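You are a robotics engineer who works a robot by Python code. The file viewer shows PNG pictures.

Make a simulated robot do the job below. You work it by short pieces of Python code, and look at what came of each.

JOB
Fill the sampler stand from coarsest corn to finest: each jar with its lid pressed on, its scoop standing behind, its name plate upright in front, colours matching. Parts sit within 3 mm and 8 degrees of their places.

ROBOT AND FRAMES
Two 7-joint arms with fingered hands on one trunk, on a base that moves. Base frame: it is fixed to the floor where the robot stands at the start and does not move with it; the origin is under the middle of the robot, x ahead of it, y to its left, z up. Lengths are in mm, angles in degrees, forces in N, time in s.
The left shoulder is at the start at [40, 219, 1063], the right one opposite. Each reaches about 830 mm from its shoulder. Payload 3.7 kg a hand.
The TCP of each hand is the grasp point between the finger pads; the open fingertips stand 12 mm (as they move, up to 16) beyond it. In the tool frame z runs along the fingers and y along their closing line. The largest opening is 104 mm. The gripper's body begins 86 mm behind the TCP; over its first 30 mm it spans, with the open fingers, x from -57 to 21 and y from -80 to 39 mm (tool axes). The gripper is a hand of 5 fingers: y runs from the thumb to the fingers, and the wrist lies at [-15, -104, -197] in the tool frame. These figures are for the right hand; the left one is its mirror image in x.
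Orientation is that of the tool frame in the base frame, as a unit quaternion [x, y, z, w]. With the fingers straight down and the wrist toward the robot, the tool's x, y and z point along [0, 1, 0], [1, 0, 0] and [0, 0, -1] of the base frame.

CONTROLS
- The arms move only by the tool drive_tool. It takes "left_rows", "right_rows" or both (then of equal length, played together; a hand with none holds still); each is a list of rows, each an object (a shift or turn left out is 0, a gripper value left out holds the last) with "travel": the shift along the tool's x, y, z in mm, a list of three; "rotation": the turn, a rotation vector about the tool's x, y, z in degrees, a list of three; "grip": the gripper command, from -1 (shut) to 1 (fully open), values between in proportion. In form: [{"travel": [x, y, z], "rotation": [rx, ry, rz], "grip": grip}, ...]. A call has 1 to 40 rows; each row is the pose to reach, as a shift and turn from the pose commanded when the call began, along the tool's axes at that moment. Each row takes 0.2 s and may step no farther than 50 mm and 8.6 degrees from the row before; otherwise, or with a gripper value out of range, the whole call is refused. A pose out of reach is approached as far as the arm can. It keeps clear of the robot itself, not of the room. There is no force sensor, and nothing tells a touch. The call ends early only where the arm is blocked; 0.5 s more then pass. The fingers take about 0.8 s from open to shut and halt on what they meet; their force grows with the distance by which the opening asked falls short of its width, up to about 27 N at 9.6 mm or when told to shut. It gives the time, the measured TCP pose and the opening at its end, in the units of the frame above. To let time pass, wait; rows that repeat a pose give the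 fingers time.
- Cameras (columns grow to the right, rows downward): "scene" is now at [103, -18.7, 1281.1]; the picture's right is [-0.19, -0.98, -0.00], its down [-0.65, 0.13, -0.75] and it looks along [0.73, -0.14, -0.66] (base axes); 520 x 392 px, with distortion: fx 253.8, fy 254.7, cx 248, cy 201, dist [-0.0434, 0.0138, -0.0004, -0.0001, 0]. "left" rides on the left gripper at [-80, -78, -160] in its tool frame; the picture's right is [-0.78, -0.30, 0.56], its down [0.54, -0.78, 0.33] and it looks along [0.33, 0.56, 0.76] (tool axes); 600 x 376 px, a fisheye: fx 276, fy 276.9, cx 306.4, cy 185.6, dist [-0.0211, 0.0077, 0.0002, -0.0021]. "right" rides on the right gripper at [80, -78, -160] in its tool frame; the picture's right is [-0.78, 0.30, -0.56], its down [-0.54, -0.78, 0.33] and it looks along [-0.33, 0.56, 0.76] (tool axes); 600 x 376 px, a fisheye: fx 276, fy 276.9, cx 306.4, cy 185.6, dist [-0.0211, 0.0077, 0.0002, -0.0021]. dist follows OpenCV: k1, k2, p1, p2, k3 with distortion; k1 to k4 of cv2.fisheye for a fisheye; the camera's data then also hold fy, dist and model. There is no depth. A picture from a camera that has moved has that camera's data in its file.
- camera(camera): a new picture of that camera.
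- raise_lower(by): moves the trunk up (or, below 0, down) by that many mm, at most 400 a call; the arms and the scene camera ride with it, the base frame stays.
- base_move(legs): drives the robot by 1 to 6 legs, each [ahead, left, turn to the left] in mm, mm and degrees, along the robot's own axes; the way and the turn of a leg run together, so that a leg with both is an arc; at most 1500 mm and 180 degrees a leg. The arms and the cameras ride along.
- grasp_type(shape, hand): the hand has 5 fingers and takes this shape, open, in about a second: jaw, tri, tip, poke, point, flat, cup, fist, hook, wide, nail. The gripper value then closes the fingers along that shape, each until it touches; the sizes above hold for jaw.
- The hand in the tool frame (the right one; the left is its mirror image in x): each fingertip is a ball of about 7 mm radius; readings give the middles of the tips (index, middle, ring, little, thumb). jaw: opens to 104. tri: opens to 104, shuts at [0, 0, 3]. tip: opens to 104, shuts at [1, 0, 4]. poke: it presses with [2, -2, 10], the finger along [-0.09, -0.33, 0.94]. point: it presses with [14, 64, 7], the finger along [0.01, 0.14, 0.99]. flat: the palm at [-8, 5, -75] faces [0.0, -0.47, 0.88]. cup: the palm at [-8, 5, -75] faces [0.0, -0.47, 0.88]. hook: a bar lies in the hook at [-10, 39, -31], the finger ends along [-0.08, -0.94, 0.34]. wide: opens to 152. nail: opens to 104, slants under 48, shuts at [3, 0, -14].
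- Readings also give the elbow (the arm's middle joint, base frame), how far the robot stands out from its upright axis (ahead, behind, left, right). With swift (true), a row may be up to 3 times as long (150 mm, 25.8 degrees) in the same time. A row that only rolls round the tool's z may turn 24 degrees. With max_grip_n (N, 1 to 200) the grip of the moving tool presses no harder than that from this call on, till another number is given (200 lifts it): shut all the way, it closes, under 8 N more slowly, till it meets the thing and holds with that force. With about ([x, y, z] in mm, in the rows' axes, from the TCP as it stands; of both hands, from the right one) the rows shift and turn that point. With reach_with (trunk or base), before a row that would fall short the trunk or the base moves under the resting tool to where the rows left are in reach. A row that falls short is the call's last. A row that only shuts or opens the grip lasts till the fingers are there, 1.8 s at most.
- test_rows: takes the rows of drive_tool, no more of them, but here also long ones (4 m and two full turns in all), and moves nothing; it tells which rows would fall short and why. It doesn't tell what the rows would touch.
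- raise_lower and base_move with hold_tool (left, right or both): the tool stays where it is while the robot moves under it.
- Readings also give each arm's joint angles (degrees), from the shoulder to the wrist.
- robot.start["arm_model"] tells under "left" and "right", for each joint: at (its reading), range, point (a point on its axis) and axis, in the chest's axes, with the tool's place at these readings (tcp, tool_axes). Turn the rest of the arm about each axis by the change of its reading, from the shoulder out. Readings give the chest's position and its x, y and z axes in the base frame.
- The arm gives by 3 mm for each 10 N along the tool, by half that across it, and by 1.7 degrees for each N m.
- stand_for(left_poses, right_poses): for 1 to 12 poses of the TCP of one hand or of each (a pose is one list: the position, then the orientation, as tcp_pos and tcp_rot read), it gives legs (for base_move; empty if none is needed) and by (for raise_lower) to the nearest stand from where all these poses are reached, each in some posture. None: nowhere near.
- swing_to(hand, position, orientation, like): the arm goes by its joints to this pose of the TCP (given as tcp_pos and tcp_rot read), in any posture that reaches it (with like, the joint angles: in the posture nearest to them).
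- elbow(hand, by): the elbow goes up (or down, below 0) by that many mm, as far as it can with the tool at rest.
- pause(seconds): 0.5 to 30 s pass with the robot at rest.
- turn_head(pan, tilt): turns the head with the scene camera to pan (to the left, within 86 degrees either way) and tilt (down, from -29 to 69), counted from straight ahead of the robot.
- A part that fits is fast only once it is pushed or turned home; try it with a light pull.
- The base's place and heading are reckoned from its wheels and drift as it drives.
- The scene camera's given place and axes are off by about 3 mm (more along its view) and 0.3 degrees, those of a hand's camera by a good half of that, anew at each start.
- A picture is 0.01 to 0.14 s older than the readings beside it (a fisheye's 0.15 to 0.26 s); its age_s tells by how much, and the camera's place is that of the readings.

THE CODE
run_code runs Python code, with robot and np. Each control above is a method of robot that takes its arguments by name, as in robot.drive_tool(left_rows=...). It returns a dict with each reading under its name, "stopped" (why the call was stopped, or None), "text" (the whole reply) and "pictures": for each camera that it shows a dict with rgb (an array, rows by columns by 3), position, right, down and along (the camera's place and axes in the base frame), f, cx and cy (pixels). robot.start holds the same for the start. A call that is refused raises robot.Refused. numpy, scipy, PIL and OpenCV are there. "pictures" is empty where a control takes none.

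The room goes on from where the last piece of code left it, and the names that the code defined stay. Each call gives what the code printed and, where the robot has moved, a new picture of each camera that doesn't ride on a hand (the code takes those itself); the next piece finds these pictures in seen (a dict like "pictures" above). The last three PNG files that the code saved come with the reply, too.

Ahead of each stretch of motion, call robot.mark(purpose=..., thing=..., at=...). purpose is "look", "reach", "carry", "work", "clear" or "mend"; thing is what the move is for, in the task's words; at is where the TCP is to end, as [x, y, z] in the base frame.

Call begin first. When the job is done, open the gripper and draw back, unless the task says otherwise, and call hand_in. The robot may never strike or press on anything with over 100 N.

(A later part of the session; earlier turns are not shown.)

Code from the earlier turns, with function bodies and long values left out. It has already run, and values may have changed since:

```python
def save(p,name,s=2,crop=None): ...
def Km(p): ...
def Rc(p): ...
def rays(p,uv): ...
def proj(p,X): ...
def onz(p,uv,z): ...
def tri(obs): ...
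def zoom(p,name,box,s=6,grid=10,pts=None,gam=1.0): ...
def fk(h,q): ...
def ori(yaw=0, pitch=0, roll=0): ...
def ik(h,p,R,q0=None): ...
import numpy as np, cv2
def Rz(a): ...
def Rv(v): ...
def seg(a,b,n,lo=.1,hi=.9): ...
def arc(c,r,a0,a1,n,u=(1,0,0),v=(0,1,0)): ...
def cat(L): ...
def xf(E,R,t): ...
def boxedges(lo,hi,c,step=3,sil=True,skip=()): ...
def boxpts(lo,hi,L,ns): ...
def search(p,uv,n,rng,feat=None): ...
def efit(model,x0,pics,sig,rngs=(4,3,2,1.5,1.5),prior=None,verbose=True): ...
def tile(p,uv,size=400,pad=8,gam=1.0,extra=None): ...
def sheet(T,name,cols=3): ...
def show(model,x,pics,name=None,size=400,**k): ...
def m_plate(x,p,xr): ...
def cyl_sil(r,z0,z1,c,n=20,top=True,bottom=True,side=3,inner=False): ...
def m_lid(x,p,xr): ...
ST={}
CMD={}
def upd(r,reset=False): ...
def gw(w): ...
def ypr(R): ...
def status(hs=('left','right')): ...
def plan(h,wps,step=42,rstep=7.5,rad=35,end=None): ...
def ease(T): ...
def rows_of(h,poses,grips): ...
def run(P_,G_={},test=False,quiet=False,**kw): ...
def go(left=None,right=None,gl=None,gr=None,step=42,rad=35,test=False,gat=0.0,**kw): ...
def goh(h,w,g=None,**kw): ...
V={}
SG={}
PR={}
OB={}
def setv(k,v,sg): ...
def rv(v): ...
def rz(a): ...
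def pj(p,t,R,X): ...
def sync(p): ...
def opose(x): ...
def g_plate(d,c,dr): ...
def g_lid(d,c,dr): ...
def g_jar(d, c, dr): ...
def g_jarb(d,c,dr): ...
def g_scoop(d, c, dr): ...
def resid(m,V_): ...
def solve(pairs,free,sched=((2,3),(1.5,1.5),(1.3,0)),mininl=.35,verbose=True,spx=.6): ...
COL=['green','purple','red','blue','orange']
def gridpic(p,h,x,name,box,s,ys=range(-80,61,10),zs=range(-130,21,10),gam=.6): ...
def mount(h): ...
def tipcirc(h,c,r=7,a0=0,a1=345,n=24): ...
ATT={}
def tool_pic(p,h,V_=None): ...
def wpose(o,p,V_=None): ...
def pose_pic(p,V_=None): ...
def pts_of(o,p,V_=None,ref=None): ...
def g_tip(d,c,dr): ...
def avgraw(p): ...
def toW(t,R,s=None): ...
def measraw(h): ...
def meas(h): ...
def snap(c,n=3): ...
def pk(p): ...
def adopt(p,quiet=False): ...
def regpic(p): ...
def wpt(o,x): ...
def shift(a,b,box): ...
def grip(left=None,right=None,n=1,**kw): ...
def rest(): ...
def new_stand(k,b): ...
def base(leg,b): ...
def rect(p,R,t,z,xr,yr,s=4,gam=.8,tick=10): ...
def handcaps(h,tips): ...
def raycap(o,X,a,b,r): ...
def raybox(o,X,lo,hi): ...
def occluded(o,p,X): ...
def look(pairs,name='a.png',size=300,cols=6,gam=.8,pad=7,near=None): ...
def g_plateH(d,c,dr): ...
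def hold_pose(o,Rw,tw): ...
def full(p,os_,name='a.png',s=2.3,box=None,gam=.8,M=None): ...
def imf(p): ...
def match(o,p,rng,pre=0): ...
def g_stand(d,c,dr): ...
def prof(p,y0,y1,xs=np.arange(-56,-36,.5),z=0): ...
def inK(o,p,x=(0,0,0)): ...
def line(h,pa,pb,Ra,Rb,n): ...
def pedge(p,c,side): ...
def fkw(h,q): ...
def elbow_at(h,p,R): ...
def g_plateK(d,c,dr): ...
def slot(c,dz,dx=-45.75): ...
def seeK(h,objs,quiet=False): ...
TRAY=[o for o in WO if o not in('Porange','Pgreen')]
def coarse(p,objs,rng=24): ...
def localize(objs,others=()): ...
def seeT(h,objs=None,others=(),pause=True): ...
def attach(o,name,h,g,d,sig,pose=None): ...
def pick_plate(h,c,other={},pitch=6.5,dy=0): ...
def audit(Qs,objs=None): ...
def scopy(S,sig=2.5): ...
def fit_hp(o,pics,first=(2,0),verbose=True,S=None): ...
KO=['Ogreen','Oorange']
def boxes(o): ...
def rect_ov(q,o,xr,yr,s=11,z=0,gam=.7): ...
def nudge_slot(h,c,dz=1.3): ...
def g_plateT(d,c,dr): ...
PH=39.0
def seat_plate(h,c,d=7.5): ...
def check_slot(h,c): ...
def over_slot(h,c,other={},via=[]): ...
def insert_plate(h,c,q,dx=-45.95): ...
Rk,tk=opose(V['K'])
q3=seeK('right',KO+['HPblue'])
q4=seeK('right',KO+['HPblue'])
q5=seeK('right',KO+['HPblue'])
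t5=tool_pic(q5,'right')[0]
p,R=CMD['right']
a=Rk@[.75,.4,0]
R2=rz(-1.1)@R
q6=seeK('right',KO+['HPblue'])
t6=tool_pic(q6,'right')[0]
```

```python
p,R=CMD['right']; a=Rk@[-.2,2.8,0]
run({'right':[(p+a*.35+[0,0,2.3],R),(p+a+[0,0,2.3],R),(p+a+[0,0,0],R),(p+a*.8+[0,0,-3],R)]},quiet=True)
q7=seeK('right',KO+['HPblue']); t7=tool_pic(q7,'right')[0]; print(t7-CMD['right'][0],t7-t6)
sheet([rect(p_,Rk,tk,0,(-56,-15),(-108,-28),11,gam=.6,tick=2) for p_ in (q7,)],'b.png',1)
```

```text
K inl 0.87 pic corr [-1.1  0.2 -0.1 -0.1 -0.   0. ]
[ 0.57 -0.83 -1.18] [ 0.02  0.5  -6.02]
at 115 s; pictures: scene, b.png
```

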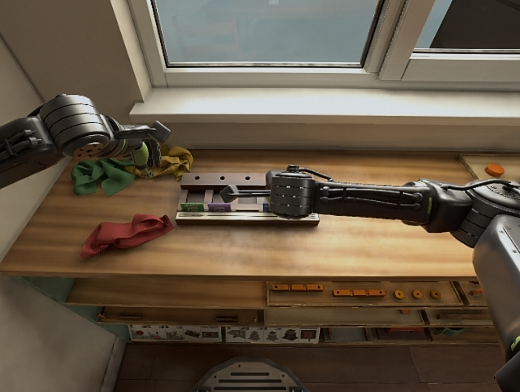

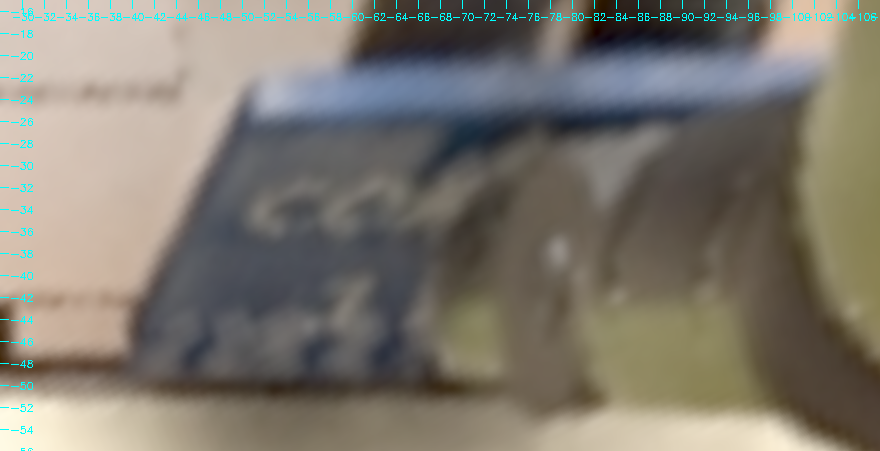

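```python
p,R=CMD['right']; CMD['right']=(p,R); run({'right':[(p+[0,-.8,-2.5],R),(p+[0,-1.6,-5],R)]})
robot.mark(purpose='clear',thing='blue name plate',at=[520,270,1000]); grip(right=gw(18))
Rk,t_=slot('blue',-12.5); OB['Oblue']=(g_plateK,'d_plate'); setv('Oblue',np.r_[t_,0,0,V['K'][5]],[2,2,1,.5,5,1.5]); KO.append('Oblue')
p,R=CMD['right']
go(right=[(p+[0,0,45],R),([520,270,1000],ori(-2,6))],left=[([545,600,1000],ori(-2))],step=44,rad=25); rest()
Q=[snap(c) for c in('scene','left','right')]
for q in Q: q['objs']=list(KO)
solve([('K',q) for q in Q],[pk(q) for q in Q],sched=((2,3),(1.5,0),(1.3,0)),verbose=0,mininl=0)
solve([(o,q) for o in KO for q in Q],KO,sched=((2.5,0),(2,0),(1.3,0)),mininl=0.2,verbose=0)
for o in KO: print(o,*inK(o,Q[0]))
sheet([full(Q[1],[],None,box=(330,120,600,330),s=3),full(Q[2],[],None,box=(20,90,290,300),s=3)],'a.png',2)
zoom(Q[0],'b.png',(80,80,200,200),7,gam=.55)
src5=r'''
def handsph(h,w):
    sx=1 if h=='right' else -1; y=w/2+7
    tips=np.array([[9*sx,y,3.7],[-9*sx,y,3.7],[0,0,0],[0,0,0],[0,-y,3]]); C=handcaps(h,tips)[:10]; m=np.array([sx,1,1.])
    for P_,r in(([(-28,26,-72),(-27,21,-32),(-26,-2,-35),(-25,-6,-58)],8.5),([(-46,22,-78),(-43,17,-42),(-39,-3,-42),(-37,-7,-62)],8.5)):
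        C+=[(np.array(a)*m,np.array(b)*m,r) for a,b in zip(P_[:-1],P_[1:])]
    for x in(8,-9,-26,-43): C+=[(np.array([x,25,-84.])*m,np.array([x*.85,-50,-125.])*m,14.5)]
    C+=[(np.array([-14,-60,-135.])*m,np.array([-15,-104,-197.])*m,38),(np.array([-15,-104,-197.])*m,np.array([-15,-110,-205.])*m,55),(np.array([88,-86,-172.])*m,np.array([20,-95,-180.])*m,24)]
    S=[]
    for a,b,r in C:
        for u in np.linspace(0,1,max(2,int(np.linalg.norm(b-a)/5)+1)): S.append(np.r_[a+(b-a)*u,r])
    return np.array(S)
def sdbox(X,lo,hi):
    lo=np.array(lo,float);hi=np.array(hi,float); q=np.abs(X-(lo+hi)/2)-(hi-lo)/2; return np.linalg.norm(np.maximum(q,0),axis=1)+np.minimum(q.max(1),0)
def sdcyl(r,z,R,z0,z1):
    q=np.c_[r-R,np.abs(z-(z0+z1)/2)-(z1-z0)/2]; return np.linalg.norm(np.maximum(q,0),axis=1)+np.minimum(q.max(1),0)
def sdobj(o,x,X):
    R,t=opose(x); L=(X-t)@R; r=np.hypot(L[:,0],L[:,1]); k=o[0]
    if k in 'PO': return sdbox(L,[-2,-28,-39],[2,28,0])
    if k=='L': return sdcyl(r,L[:,2],21.5,-15,0)
    if k=='J': return np.minimum(sdbox(L,[-22.6,-22.6,-92],[22.6,22.6,-15]),sdcyl(r,L[:,2],21.5,-15,2.5))
    if k=='S': return np.minimum(sdcyl(np.hypot(L[:,1],L[:,2]),L[:,0],14,-8.7,7.5),sdcyl(r,L[:,2],5.3,-102,0))
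    if k=='h': return sdbox(L,[-6.5,-16.5,-39],[6.5,16.5,-28])
    if k=='c': return sdcyl(r,L[:,2],11,-102,-78)
def clear(h,p,R,w,objs,skip=(),extra={},up=0):
    S=handsph(h,w); out={}
    X=np.vstack([S[:,:3]@R.T+p+[0,0,u] for u in np.arange(0,up+1,10)]); r=np.tile(S[:,3],len(X)//len(S))
    for o,x in list({o:V[o] for o in objs}.items())+list(extra.items()):
        if o not in skip: out[o]=(sdobj(o,x,X)-r).min()
    xs=X[:,0]-(X[:,1]+643)*.041
    out['sill']=(sdbox(np.c_[xs,X[:,1:]],[711,-640,962],[900,1000,992])-r).min(); out['wall']=(765-xs-r).min()
    k=min(out,key=out.get); return round(float(out[k]),1),k
'''
open('/workdir/clr.py','w').write(src5); exec(src5)
HOLD={'h'+c:V['P'+c].copy() for c in COL}; HOLD.update({'c'+c:V['S'+c].copy() for c in COL})
for o in HOLD:
    if o[0]=='h': HOLD[o][2:5]=[868.2,0,0]
for c in COL:
  for h in('left','right'):
    print('L'+c,h,[(y,)+clear(h,np.r_[V['L'+c][:2],842.5],ori(y),52,TRAY,['L'+c],HOLD,up=100) for y in(-75,-60,-45,-30,-15,0,15,30,45,60,75)])
```

```text
right tcp [531.5 354.6 871.5] ypr [-3.2  7.4 -1.4] err [ 0.1 -0.9 -0. ] [-0.1 -0.   0.1] w 1.7 q [71, 30, -88, 115, 28, -89, 87] t 115.4
right tcp [531.6 354.3 871.6] ypr [-3.2  7.4 -1.4] err [ 0.2 -1.3  0.1] [-0.1 -0.   0.1] w 19.4 q [71, 30, -88, 115, 28, -89, 87] t 116.7
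  tips right [[8.8, 15.6, 3.7], [-9.3, 16.3, 3.9], [0.2, -16.5, 2.4]]
left tcp [ 546.   597.1 1000.8] ypr [-2.2 -0.1  0.1] err [ 1.  -2.9  0.8] [ 0.1  0.1 -0.2] w 16.3 q [84, 51, -73, 118, 59, -86, 63] t 118.6
right tcp [519.  267.7 999.3] ypr [-2.2  6.3  0.1] err [-1.  -2.3 -0.7] [ 0.1 -0.3 -0.2] w 19.7 q [82, 47, -73, 126, 49, -91, 74] t 118.6
Ogreen [-44.71 135.28  27.47] [-0.13  0.95 -0.6 ]
Oorange [ -43.09 -136.43   21.98] [-0.11  5.41 -0.46]
Opurple [-44.41  68.79  27.88] [ 0.32 -1.01  0.4 ]
Oblue [-44.52 -67.78  26.88] [-0.1   2.76  0.38]
Lgreen left [(-75, 2.6, 'horange'), (-60, -4.3, 'horange'), (-45, -8.7, 'horange'), (-30, -8.7, 'horange'), (-15, -8.7, 'horange'), (0, -9.3, 'Spurple'), (15, -8.1, 'horange'), (30, 0.7, 'horange'), (45, 5.5, 'Spurple'), (60, 6.5, 'Spurple'), (75, 5.0, 'Spurple')]
Lgreen right [(-75, 2.6, 'horange'), (-60, -4.3, 'horange'), (-45, -8.7, 'horange'), (-30, -8.7, 'horange'), (-15, -8.7, 'horange'), (0, -8.7, 'horange'), (15, -8.1, 'horange'), (30, 0.7, 'horange'), (45, 5.5, 'Spurple'), (60, 6.5, 'Spurple'), (75, 5.0, 'Spurple')]
Lpurple left [(-75, 24.6, 'Sgreen'), (-60, 23.4, 'Sgreen'), (-45, 18.6, 'Sgreen'), (-30, 10.3, 'Sgreen'), (-15, 1.0, 'Sgreen'), (0, -6.9, 'Sgreen'), (15, -11.9, 'Sgreen'), (30, -7.0, 'Sgreen'), (45, -4.4, 'Sgreen'), (60, 0.0, 'Sgreen'), (75, -4.8, 'Sgreen')]
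Lpurple right [(-75, -8.1, 'Sgreen'), (-60, -7.2, 'Sgreen'), (-45, -6.3, 'Sgreen'), (-30, -4.4, 'Sgreen'), (-15, -0.4, 'Sgreen'), (0, -6.9, 'Sgreen'), (15, -11.9, 'Sgreen'), (30, -7.0, 'Sgreen'), (45, 0.6, 'Sgreen'), (60, 9.4, 'Sgreen'), (75, 18.4, 'Sgreen')]
Lred left [(-75, 7.9, 'Jred'), (-60, 6.6, 'Jred'), (-45, 12.0, 'Jred'), (-30, 19.3, 'Lorange'), (-15, 11.0, 'Spurple'), (0, 3.7, 'Spurple'), (15, 2.6, 'Spurple'), (30, 7.9, 'Spurple'), (45, 18.1, 'Spurple'), (60, 17.2, 'Jred'), (75, 8.1, 'Jred')]
Lred right [(-75, 7.9, 'Jred'), (-60, 6.6, 'Jred'), (-45, 11.8, 'Jred'), (-30, 5.0, 'Spurple'), (-15, -2.6, 'Jred'), (0, 1.5, 'Jred'), (15, 6.9, 'Jred'), (30, 9.6, 'Jred'), (45, 15.6, 'Jred'), (60, 17.2, 'Jred'), (75, 8.1, 'Jred')]
Lblue left [(-75, -3.9, 'Jpurple'), (-60, 3.1, 'Jpurple'), (-45, 1.3, 'Jpurple'), (-30, 1.0, 'Pred'), (-15, 0.9, 'Jpurple'), (0, 4.3, 'Jpurple'), (15, 8.5, 'hpurple'), (30, 6.5, 'hpurple'), (45, 11.4, 'hpurple'), (60, 13.4, 'Pred'), (75, 11.2, 'Pred')]
Lblue right [(-75, 17.3, 'Jpurple'), (-60, 8.1, 'Jpurple'), (-45, 1.3, 'Jpurple'), (-30, 1.0, 'Pred'), (-15, 0.9, 'Jpurple'), (0, 4.3, 'Jpurple'), (15, 4.2, 'Jpurple'), (30, -3.5, 'Jpurple'), (45, -5.6, 'Jpurple'), (60, 0.5, 'Jpurple'), (75, 2.7, 'Jpurple')]
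Lorange left [(-75, -10.2, 'sill'), (-60, -11.4, 'sill'), (-45, -9.2, 'sill'), (-30, -3.8, 'sill'), (-15, 4.4, 'sill'), (0, 5.2, 'sill'), (15, 4.5, 'sill'), (30, 6.4, 'sill'), (45, 7.4, 'Jred'), (60, 2.4, 'Jred'), (75, -1.5, 'sill')]
Lorange right [(-75, -1.5, 'sill'), (-60, 5.9, 'Jred'), (-45, 5.4, 'Jred'), (-30, 5.5, 'sill'), (-15, 4.4, 'sill'), (0, 5.2, 'sill'), (15, 1.6, 'sill'), (30, -5.8, 'sill'), (45, -10.3, 'sill'), (60, -11.4, 'sill'), (75, -9.1, 'sill')]
at 119 s; pictures: scene, a.png, b.png
```

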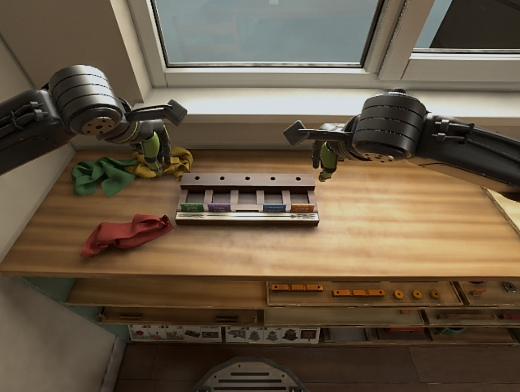

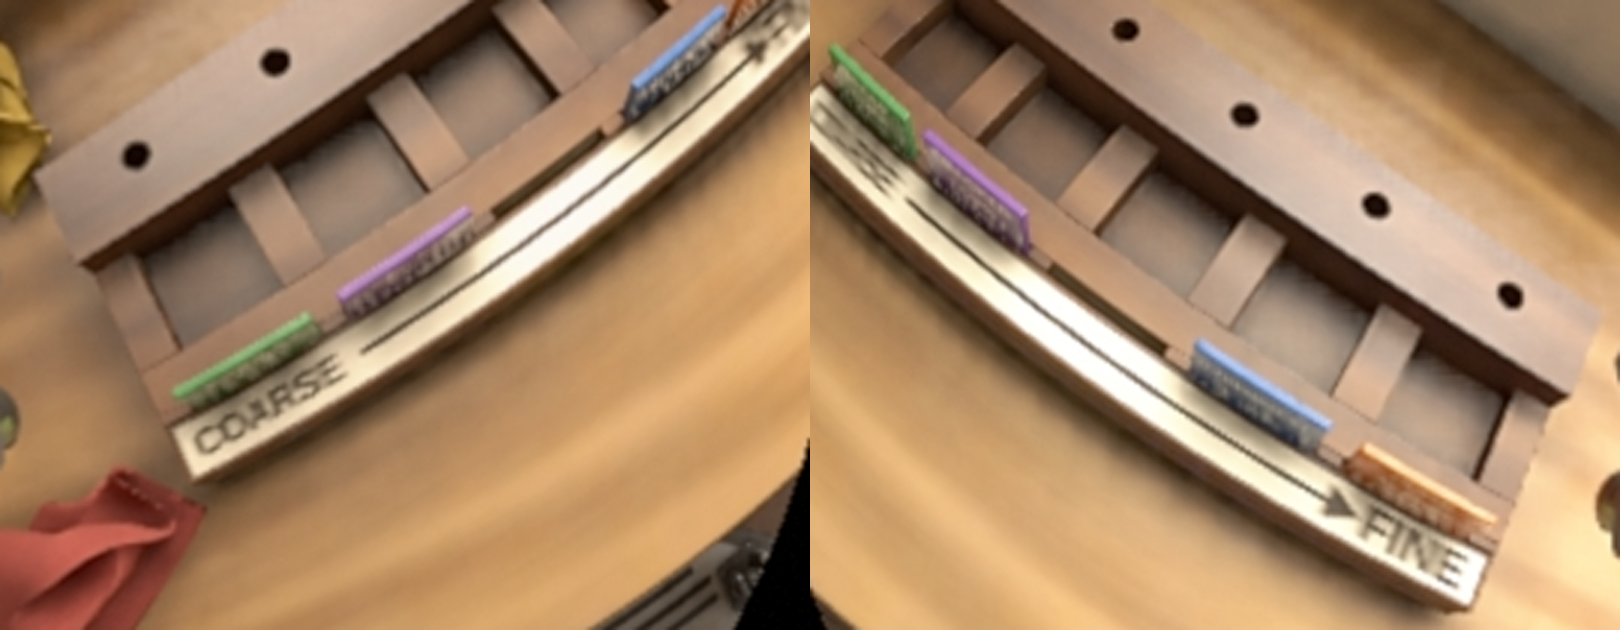

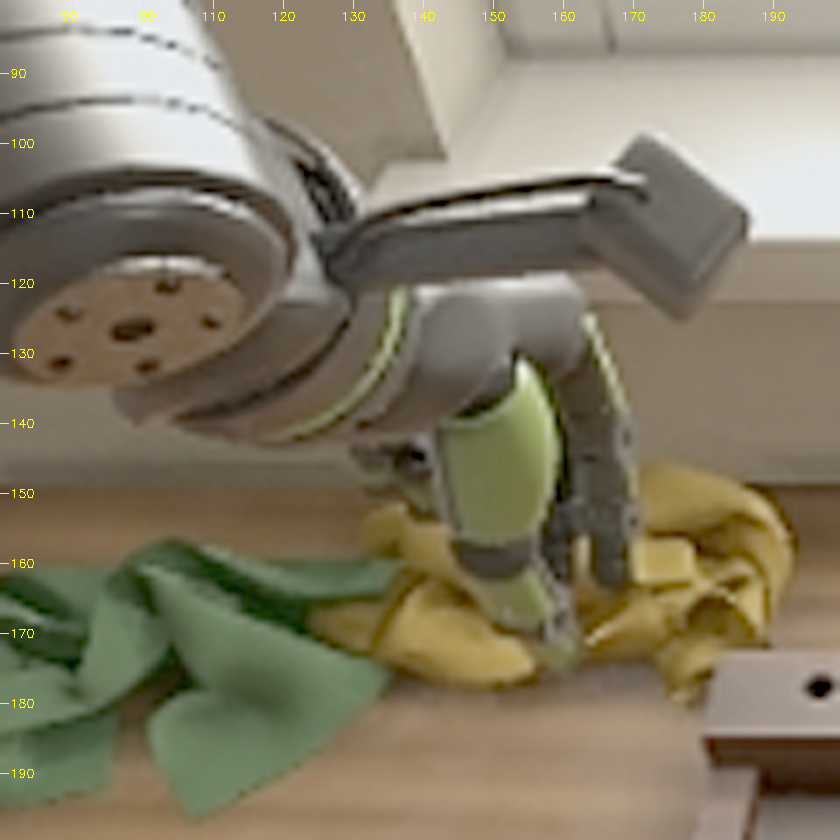

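```python
robot.mark(purpose='reach',thing='green lid',at=[465,-368,1000])
base([-12,-940,-.6],[500,-520,0])
Q=localize(TRAY); print(CMD['left'][0],CMD['right'][0]); print(audit(Q))
```

```text
[3.8, -490.1, -2.3] 124.5
coarse [ 4.5 -2.  -4.  -0.5] s5 [-2.5 -3.4 -0.3] pairs 35 inl 0.91 [[0.1, 0.7, 0.3, -0.0, -0.0, 0.0], [-0.6, -0.5, 0.1, -0.1, 0.1, -0.0], [0.5, -0.0, -0.6, -0.1, -0.0, -0.1]]
[ 499.51 -331.29 1000.57] [ 468.58 -660.75  999.35]
{'Lgreen': 1.0, 'Jgreen': 0.95, 'Sgreen': None, 'Lpurple': 1.0, 'Jpurple': 0.99, 'Spurple': 1.0, 'Lred': 1.0, 'Jred': 0.85, 'Pred': 0.98, 'Sred': 1.0, 'Lblue': 1.0, 'Jblue': 0.81, 'Sblue': 0.98, 'Lorange': 1.0, 'Jorange': None, 'Sorange': 1.0}
at 125 s; pictures: scene
```

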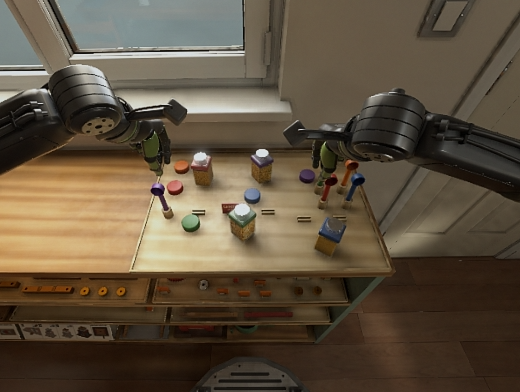

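```python
yw=52; R=ori(yw); p=np.r_[V['Lgreen'][:2],842.8]-R[:,1]*.5
print(clear('left',p,R,52,TRAY,['Lgreen'],HOLD,up=100))
robot.mark(purpose='reach',thing='green lid',at=p.tolist())
go(left=[(p+[0,0,125],R),(p+[0,0,26],R)],right=[([460,-830,1000],None)],gl=gw(53),step=42,rad=25)
q=seeT('left'); adopt(q)
old=V['Lgreen'].copy(); PR['Lgreen']=old.copy(); SG['Lgreen'][:3]=[1,1,.3]; solve([('Lgreen',q)],['Lgreen']); print(V['Lgreen']-old)
full(q,TRAY,s=2)
```

```text
(5.4, 'Spurple')
left tcp [ 466.5 -367.4  869.5] ypr [51.9  0.1 -0.1] err [1.6 1.3 0.7] [ 0.1 -0.1 -0.1] w 53.5 q [92, 27, -108, 110, 61, -101, 139] t 128.3
right tcp [ 459.2 -827.9  998.8] ypr [-3.2  6.4  0.1] err [-0.8  2.1 -1.2] [ 0.1 -0.1 -0.1] w 19.7 q [77, 76, -68, 123, 60, -70, 50] t 128.3
  pairs 6 inl 0.95 pic corr [ 0.3  0.4 -0.3 -0.1 -0.1  0.1]
left true tcp [ 465.5 -367.8  869.9] ypr [51.9  0.   0.1] vs cmd [0.6 0.9 1.1] [ 0.1  0.1 -0.1]
  Lgreen [ 465.49 -368.36  843.86    0.      0.     -2.  ] sd [0.1 0.2 0.3 0.  0.  0. ]
  inl [('Lgreen', 79, 0.86)]
[ 0.25 -0.03  0.06  0.    0.    0.  ]
at 129 s; pictures: scene, a.png
```

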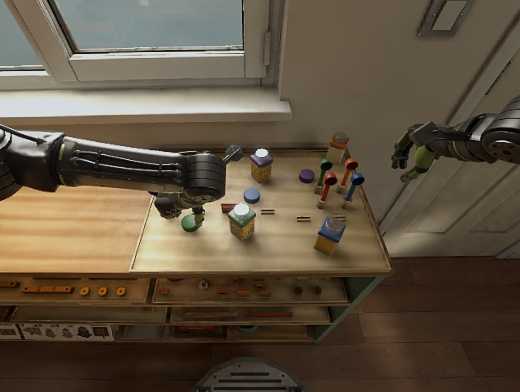

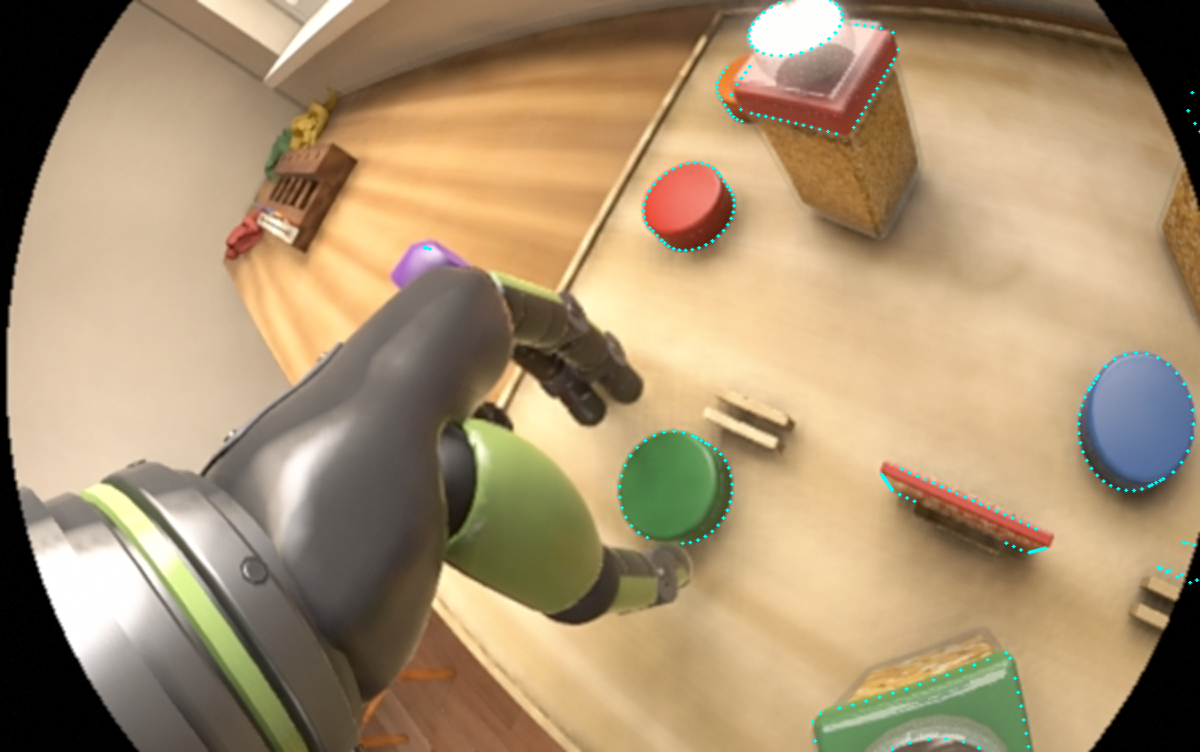

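```python
p=np.r_[V['Lgreen'][:2],842.6]-R[:,1]*.5
run({'left':[(p+[0,0,13],R),(p+[0,0,3],R),(p,R)]},quiet=True)
grip(left=-1,max_grip_n=25)
attach('Lgreen','HLgreen','left',g_lid,'d_lid',[1.5,1.5,.7,2,3,0])
J=V['Jgreen']; R2=ori(J[5]); pj_=np.r_[J[:2],J[2]+14.6+8-1.3]-R2[:,1]*.5
robot.mark(purpose='carry',thing='green lid',at=pj_.tolist())
go(left=[(p+[0,0,60],R),(p+[-12,-30,118],R),(pj_+[0,0,18],R2),(pj_,R2)],step=38,rad=18)
q=seeT('left',others=['HLgreen']); adopt(q)
solve([('HLgreen',q)],['HLgreen'],sched=((3,2),(2,0),(1.3,0)),mininl=0)
full(q,TRAY+['HLgreen'],box=(250,150,450,330),s=5.5)
```

```text
left tcp [ 465.9 -368.2  841.2] ypr [51.9  0.1  0. ] err [ 0.8  0.5 -1.4] [ 0.1 -0.  -0.1] w 35.6 q [89, 26, -110, 108, 58, -99, 140] t 130.9
  tips left [[-8.3, 23.3, 4.2], [9.2, 25.1, 3.2], [0.1, -25.1, 2.6]]
left tcp [ 435.6 -496.1  939.8] ypr [43.8  0.1 -0.2] err [-0.4  1.1 -3.2] [-0.1 -0.2  0.3] w 31.6 q [105, 6, -107, 104, 78, -101, 142] t 133.0
  pairs 8 inl 0.94 pic corr [ 0.6  0.4 -1.3 -0.1 -0.   0. ]
left true tcp [ 434.8 -497.3  940.7] ypr [43.9  0.  -0.1] vs cmd [-1.2 -0.1 -2.3] [-0.1 -0.1  0.4]
  HLgreen [  0.95   0.87   1.71   1.84  -1.48 -54.  ] sd [0.4 0.3 0.7 1.4 2.1 0. ]
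  inl [('HLgreen', 80, 0.43)]
at 133 s; pictures: scene, a.png
```

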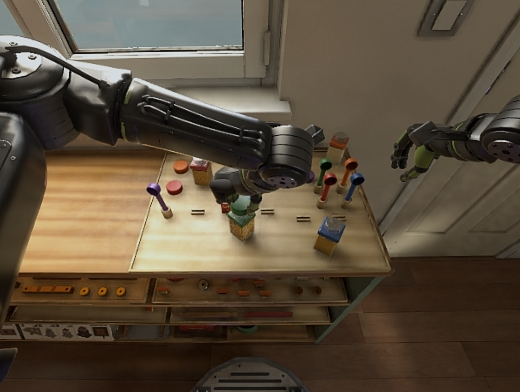

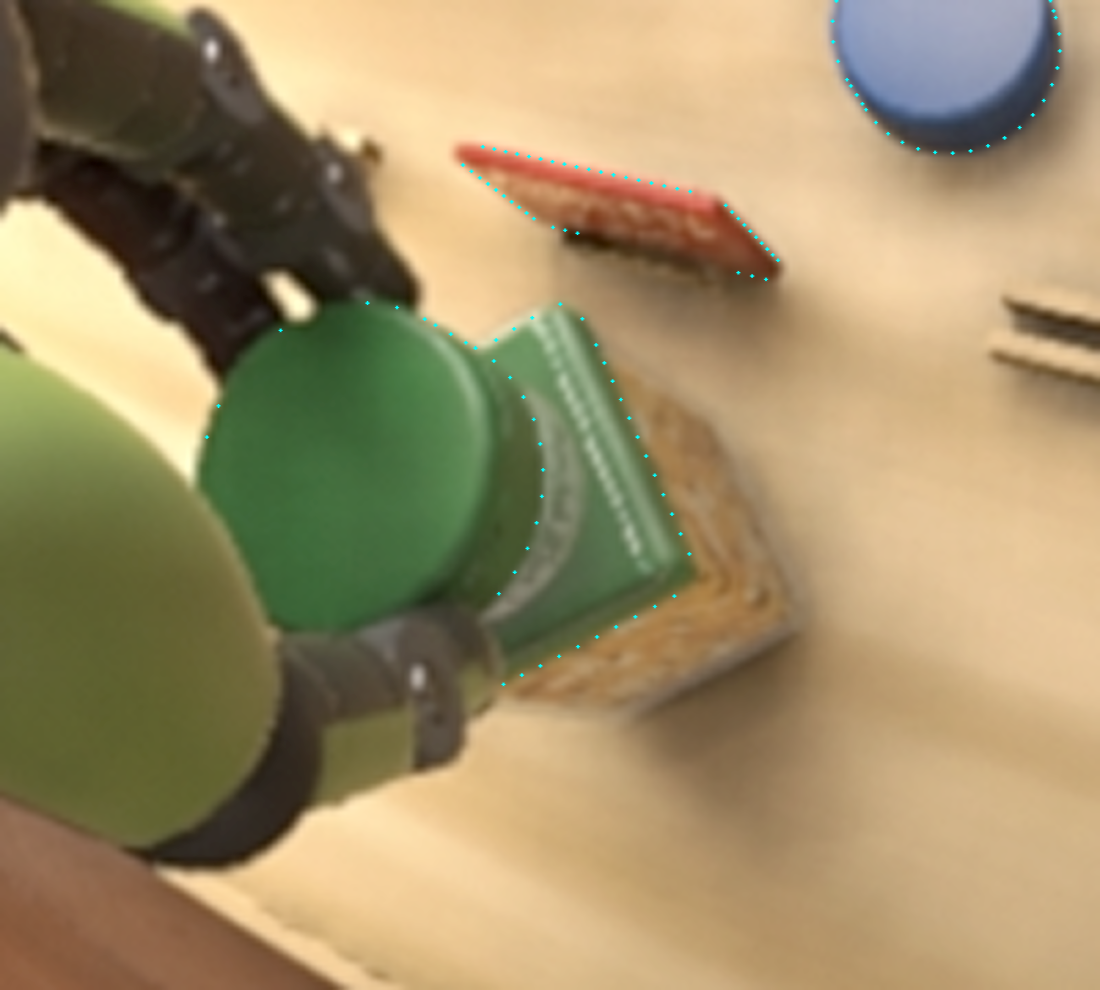

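```python
print(ST['left_fingertips'])
def g_lidH(d,c,dr): return cat([cyl_sil(d[0],-d[1],0,c,n=36,side=4),])
_occ0=occluded
def occluded(o,p,X):
    if o[:2] not in('HL','HJ','HS') or p['cam']!=ATT[o]: return _occ0(o,p,X)
    t,R=pose_pic(p); h=p['cam']; tt,RT=tool_pic(p,h); o_=RT.T@(t-tt); Xl=(X-tt)@RT; occ=np.zeros(len(X),bool)
    for i,(a,b,r) in enumerate(handcaps(h,p['tips'][h])):
        if i>=6: occ|=raycap(o_,Xl,a,b,r-(1 if i<10 else 3))
    return occ
OB['HLgreen']=(g_lidH,'d_lid')
solve([('HLgreen',q)],['HLgreen'],sched=((2,0),(1.3,0)),mininl=0)
def rel(o,ref,p,x=(0,0,0)):
    Rr,tr=wpose(ref,p); R,t=wpose(o,p); return (t+R@np.array(x,float)-tr).round(2),np.degrees(np.cross(Rr[:,2],R[:,2])).round(1)
print(rel('HLgreen','Jgreen',q,(0,0,-14.6)))
full(q,['Jgreen','HLgreen'],box=(275,190,390,290),s=9,M=solve.M)
Rx=snap('right'); Sx=snap('scene'); zoom(Sx,'b.png',(210,175,275,245),11,gam=.7)
```

```text
[[-9.1, 22.5, 4.3], [8.7, 23.2, 3.4], [23.9, -4.9, -66.1], [37.1, -5.8, -70.4], [0.1, -25.1, 2.6]]
  HLgreen [  0.7    0.63   2.03   2.59  -2.86 -54.  ] sd [0.3 0.2 0.6 1.2 1.6 0. ]
  inl [('HLgreen', 80, 0.53)]
(array([-1.45,  1.43,  6.43]), array([ 3.8, -0.3,  0. ]))
at 133 s; pictures: a.png, b.png
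```

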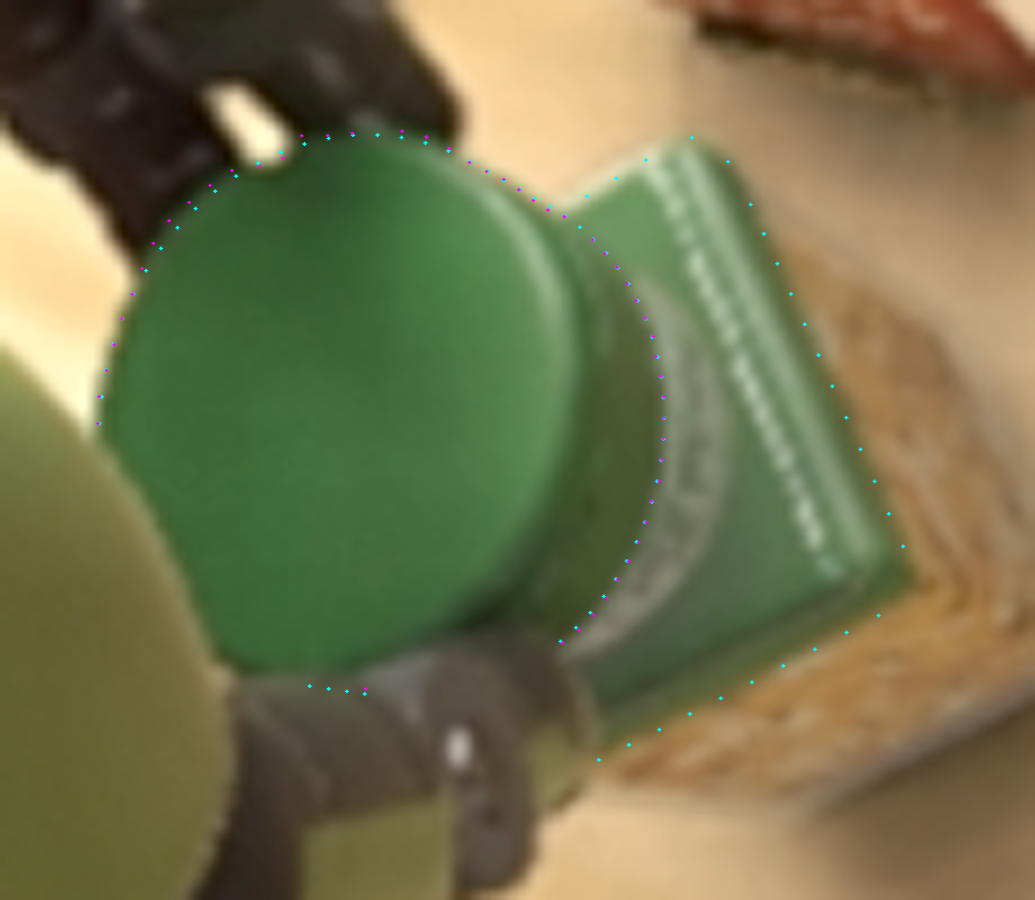

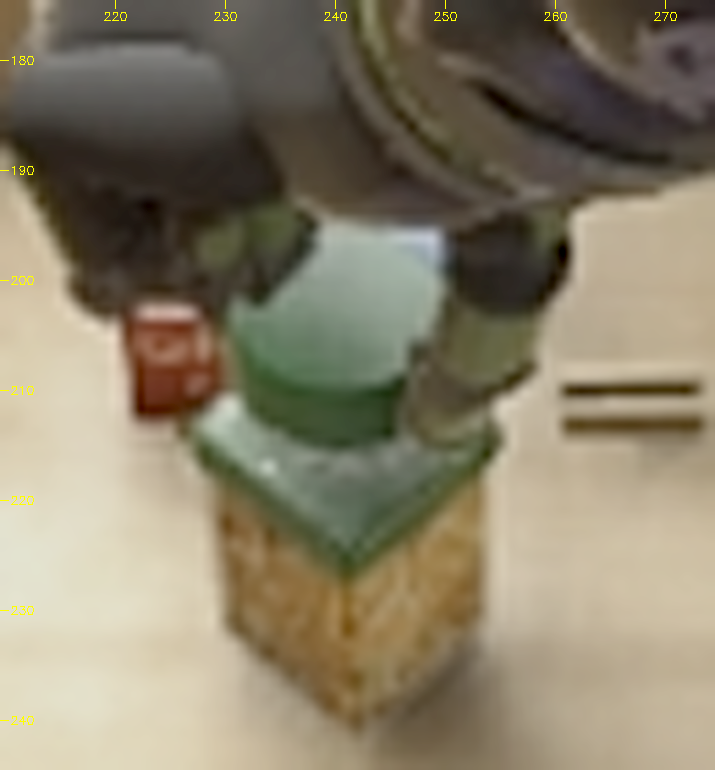

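```python
Sx['sib']={'left':q}; Sx['objs']=list(TRAY)
Rx['objs']=list(TRAY)
PR['Jgreen']=V['Jgreen'].copy(); SG['Jgreen'][:]=[1,1,.3,0,0,1]; j0=V['Jgreen'].copy()
Sx['objs']=TRAY+['HLgreen']; q['objs']=TRAY+['HLgreen']
SG['HLgreen'][:]=[.8,.8,.7,1,1.2,0]; PR['HLgreen'][:3]=[0,.6,2]
solve([(o,p_) for o in TRAY+['HLgreen'] for p_ in (q,Sx)],[pk(q),pk(Sx),'HLgreen','Jgreen'],sched=((2,1),(1.3,0)),mininl=.4,verbose=2); print(V['Jgreen']-j0)
print(rel('HLgreen','Jgreen',q,(0,0,-14.6)))
look([(['HLgreen','Jgreen'],Sx)],'b.png',600)
```

```text
p80 [ 0.64  0.19 -1.24 -0.14 -0.04  0.03] sd [0.3 0.4 0.2 0.1 0.1 0.1]
  p82 [-0.59  0.57 -0.3  -0.01  0.05  0.01] sd [0.6 0.7 0.4 0.1 0.1 0. ]
  HLgreen [  0.5    0.61   2.78   1.1   -1.08 -54.  ] sd [0.2 0.2 0.4 0.8 0.9 0. ]
  Jgreen [ 436.71 -496.68  921.65    0.      0.     43.51] sd [0.2 0.2 0.3 0.  0.  0.5]
[ 0.35  0.16 -0.04  0.    0.   -0.01]
(array([-1.89,  0.56,  7.24]), array([ 1.5, -0.1,  0. ]))
at 133 s; pictures: b.png
```

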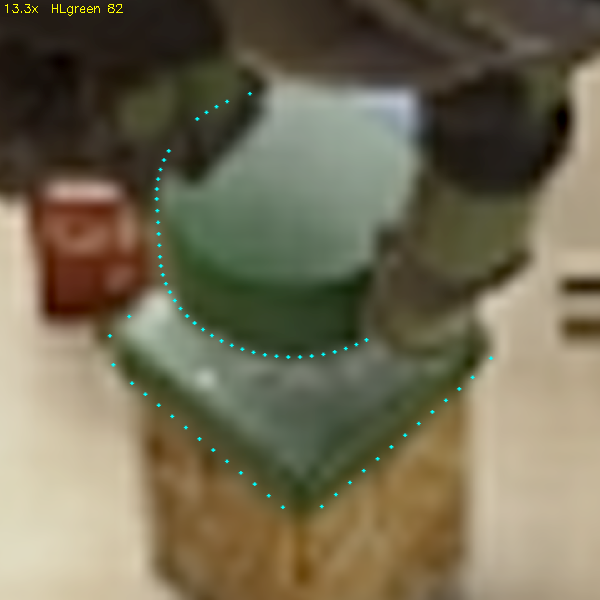

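```python
adopt(q); d,a=rel('HLgreen','Jgreen',q,(0,0,-14.6)); p,R=CMD['left']; R=rv(-a*.6)@R; p0=p-np.r_[d[:2],0]+[0,0,-d[2]]
robot.mark(purpose='work',thing='green lid',at=(p0+[0,0,-13]).tolist())
run({'left':[(p0+[0,0,5],R),(p0+[0,0,2],R),(p0+[0,0,-1.5],R),(p0+[0,0,-5],R)]})
def seeL(h,c):
    o='HL'+c; q=seeT(h,others=[o]); solve([(o,q),('J'+c,q)],[o],sched=((2.5,0),(1.3,0)),mininl=0,verbose=0)
    print('follow',(tool_pic(q,h)[0]-CMD[h][0]).round(1),'in hand',V[o].round(1),'rel',*rel(o,'J'+c,q,(0,0,-14.6)),'jar inl',audit([q],['J'+c]))
    full(q,['J'+c,o],box=(275,190,390,290) if h=='left' else (222,190,337,290),s=6); return q
q=seeL('left','green')
```

```text
left true tcp [ 434.9 -497.3  940.7] ypr [43.9 -0.  -0.1] vs cmd [0.1 0.  0. ] [-0.  0. -0.]
left tcp [ 438.  -498.5  929. ] ypr [43.8 -0.6 -0.6] err [ 1.2 -0.6  0.5] [ 0.1 -0.  -0.1] w 31.8 q [104, 6, -109, 103, 77, -99, 142] t 134.6
  pairs 8 inl 0.95 pic corr [-0.1 -0.3  1.2 -0.2  0.   0. ]
follow [1.1 0.5 0.8] in hand [  0.6   0.2   2.9   0.9  -1.1 -54. ] rel [ 1.38  0.08 -4.02] [ 0.6 -0.1  0. ] jar inl {'Jgreen': 0.95}
at 135 s; pictures: scene, a.png
```

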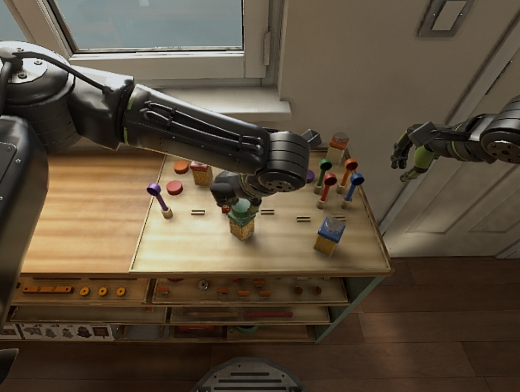

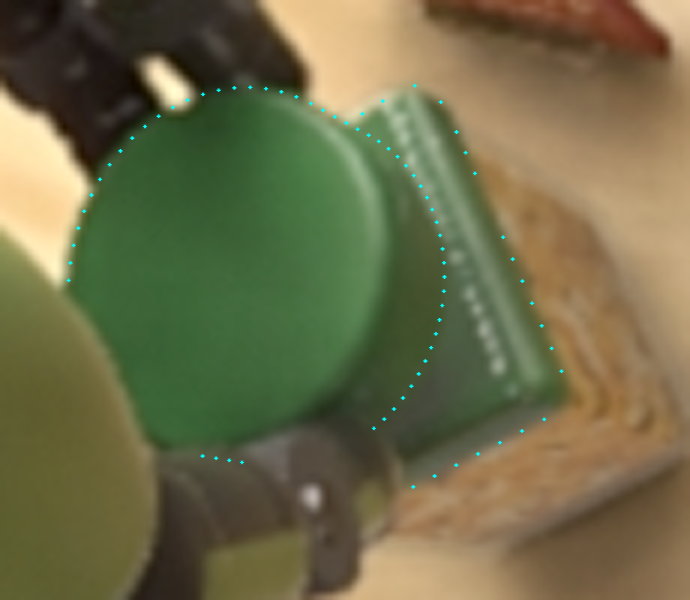

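```python
p,R=CMD['left']; p1=p+[-.9,-.3,0]
run({'left':[(p1+[0,0,-3],R),(p1+[0,0,-6],R),(p1+[0,0,-9],R),(p1+[0,0,-11.5],R)]})
q=seeL('left','green')
```

```text
left tcp [ 438.2 -497.6  922.2] ypr [43.6 -0.4 -0.9] err [2.3 0.6 5.2] [ 0.1 -0.4 -0.2] w 31.8 q [104, 6, -109, 103, 76, -98, 143] t 136.0
  pairs 7 inl 0.93 pic corr [-0.1  0.1 -0.4 -0.2 -0.   0. ]
follow [1.8 0.6 5.6] in hand [  0.8   0.2   3.    0.5  -1.4 -54. ] rel [  1.62   0.06 -10.63] [ 0.4 -0.9  0. ] jar inl {'Jgreen': 0.95}
at 137 s; pictures: scene, a.png
```

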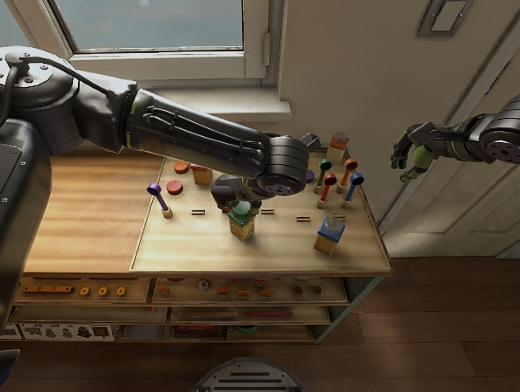

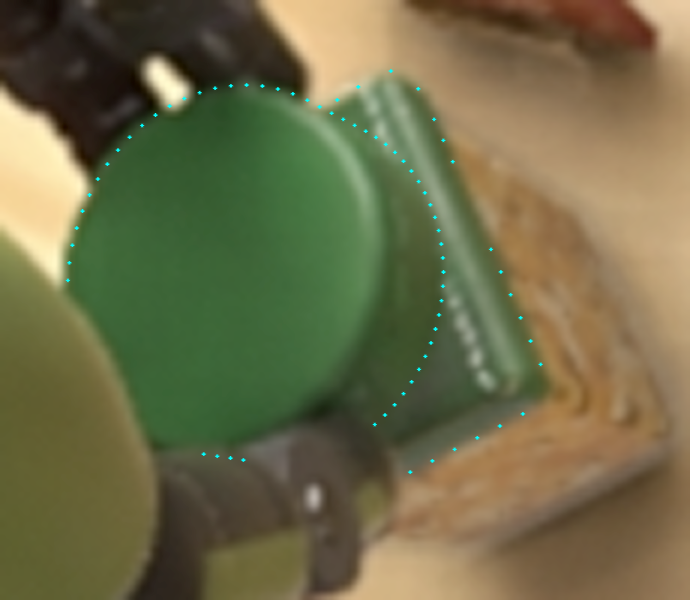

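```python
p,R=CMD['left']
run({'left':[(p+[0,0,-2.5],R),(p+[0,0,-5],R)]})
q=seeL('left','green'); tpress=tool_pic(q,'left')[0]
```

```text
left tcp [ 438.2 -498.9  919.6] ypr [43.9 -0.1 -1. ] err [ 2.3 -0.7  7.6] [ 0.2 -0.7  0. ] w 32.1 q [103, 5, -109, 103, 76, -98, 143] t 137.1
  pairs 7 inl 0.91 pic corr [-0.5 -0.2 -0.3 -0.1  0.   0. ]
follow [2.1 0.7 9.3] in hand [  0.8   0.7   3.1   0.7  -1.4 -54. ] rel [  1.58   0.48 -11.9 ] [ 0.7 -1.1  0. ] jar inl {'Jgreen': 0.79}
at 138 s; pictures: scene, a.png
```

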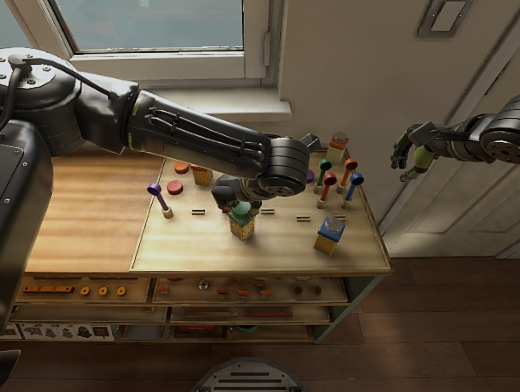

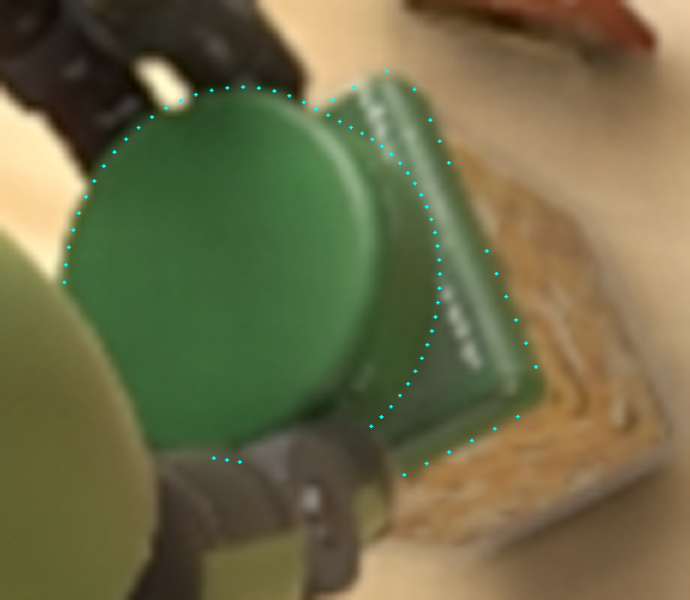

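```python
qp=q; p,R=CMD['left']
run({'left':[(p+[.5,0,7],R),(p+[.8,0,12],R),(p+[.8,0,15.5],R)]})
q=seeT('left',objs=[o for o in TRAY if o!='Jgreen'],others=['HLgreen']); print(tool_pic(q,'left')[0]-tpress)
sheet([full(p_,[],None,box=(275,190,400,290),s=5.5) for p_ in (qp,q)],'a.png',2)
```

```text
left tcp [ 439.5 -498.3  926.6] ypr [43.8 -0.5 -0.6] err [ 2.8 -0.1 -0.9] [ 0.2 -0.1 -0.1] w 31.4 q [104, 6, -108, 103, 77, -99, 142] t 138.7
  pairs 7 inl 0.93 pic corr [ 0.   0.3 -1.  -0.1 -0.   0. ]
[ 0.42 -0.33  6.95]
at 139 s; pictures: scene, a.png
```

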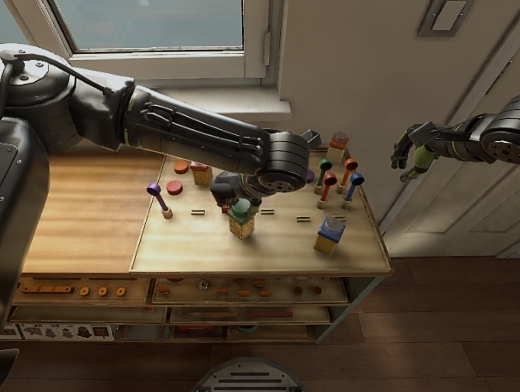

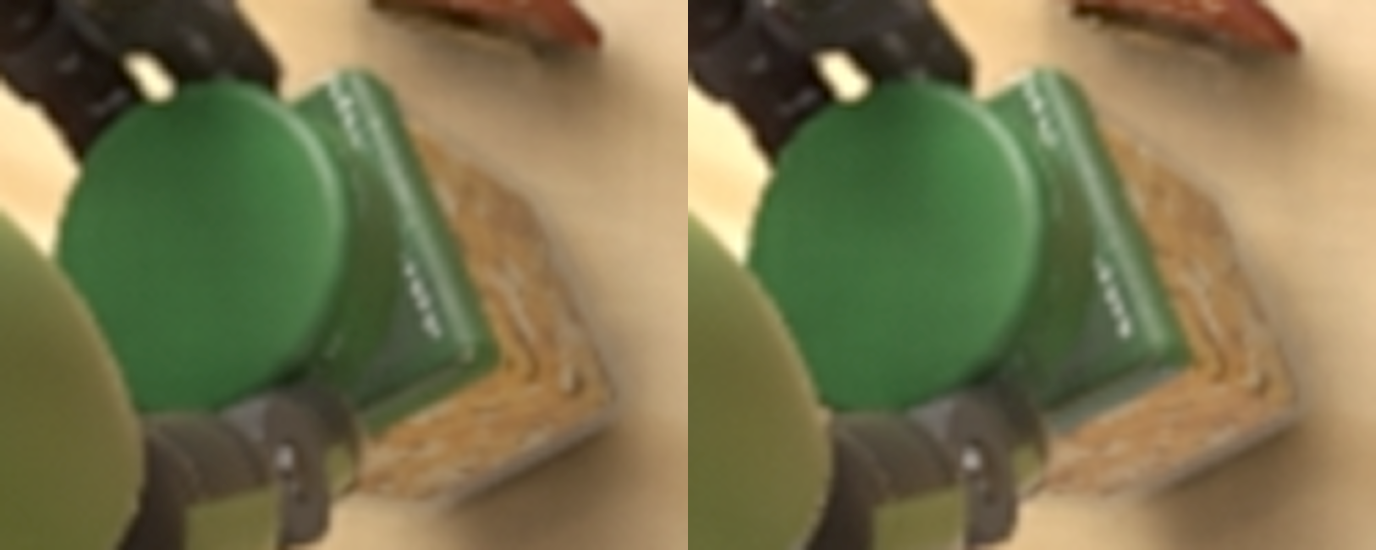

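```python
upd(robot.pause(seconds=1.5)); q2=seeT('left',objs=[o for o in TRAY if o!='Jgreen'],others=['HLgreen'],pause=False)
print('collar shift',shift(q,q2,(342,205,385,270)),'lid shift',shift(q,q2,(290,200,335,250)))
def g_jarL(d,c,dr):
    # jar with lid on. d: as d_jar + lid r, lid top, lid height
    def g(d): return [-d[1]/2,-d[1]/2,-d[3]],[d[1]/2,d[1]/2,-d[2]]
    lo,hi=g(dr); L=boxedges(lo,hi,c); E0=boxpts(lo,hi,L,(16,16,2))[0]; keep=np.ones(len(E0),bool)
    for zz in (dr[7],dr[7]-5,dr[7]-10,dr[7]-14):
        Q=c+(E0-c)*((zz-c[2])/(E0[:,2]-c[2]))[:,None]; keep&=np.hypot(Q[:,0],Q[:,1])>dr[6]+1.5
    lo,hi=g(d); E=boxpts(lo,hi,L,(16,16,2))
    def g2(d): return [-d[4]/2,-d[4]/2,-d[5]],[d[4]/2,d[4]/2,-d[3]-10]
    lo,hi=g2(dr); L2=[l for l in boxedges(lo,hi,c) if l[0]==2 or l[4]==0]; B0=boxpts(lo,hi,L2,(14,14,12))[0]
    k2=~raybox(c,B0,[-dr[1]/2-1,-dr[1]/2-1,-dr[3]-1],[dr[1]/2+1,dr[1]/2+1,-dr[2]])
    lo,hi=g2(d); B=boxpts(lo,hi,L2,(14,14,12))
    return cat([(E[0][keep],E[1][keep]),cyl_sil(d[6],d[7]-d[8],d[7],c,n=26,bottom=False,side=0),(B[0][k2],B[1][k2])])
setv('d_jarL',[16.5,44.9,16.4,26.5,44,92.3,21.4,2.5,14.6],[0,0,0,0,1.5,0,0,1,0])
t_,R_=tool_pic(qp,'left'); attach('Jgreen','HJgreen','left',g_jarL,'d_jarL',[1.5,1.5,.7,2,2,2],pose=(t_+[-1,0,0],R_))
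for p_ in (q,q2): p_['objs']=list(TRAY)
print(V['HJgreen'])
solve([('HJgreen',q2)],['HJgreen','d_jarL'],sched=((3,0),(2,0),(1.3,0)),mininl=0)
full(q2,['HJgreen'],box=(275,190,400,290),s=9,M=solve.M)
```

```text
pairs 7 inl 0.95 pic corr [-0.1  0.4 -1.  -0.1 -0.   0. ]
collar shift [ 0.41 -0.1 ] lid shift [-0.16 -0.37]
[ 0.36  0.72  0.44  0.92 -0.18 -0.48]
  HJgreen [ 0.28 -0.62  0.35  2.96  0.72  0.19] sd [0.3 0.2 0.6 0.3 0.3 0.4]
  d_jarL [16.5  44.9  16.4  26.5  41.78 92.3  21.4   3.54 14.6 ] sd [0.  0.  0.  0.  0.5 0.  0.  0.4 0. ]
  inl [('HJgreen', 87, 0.58)]
at 141 s; pictures: scene, a.png
```

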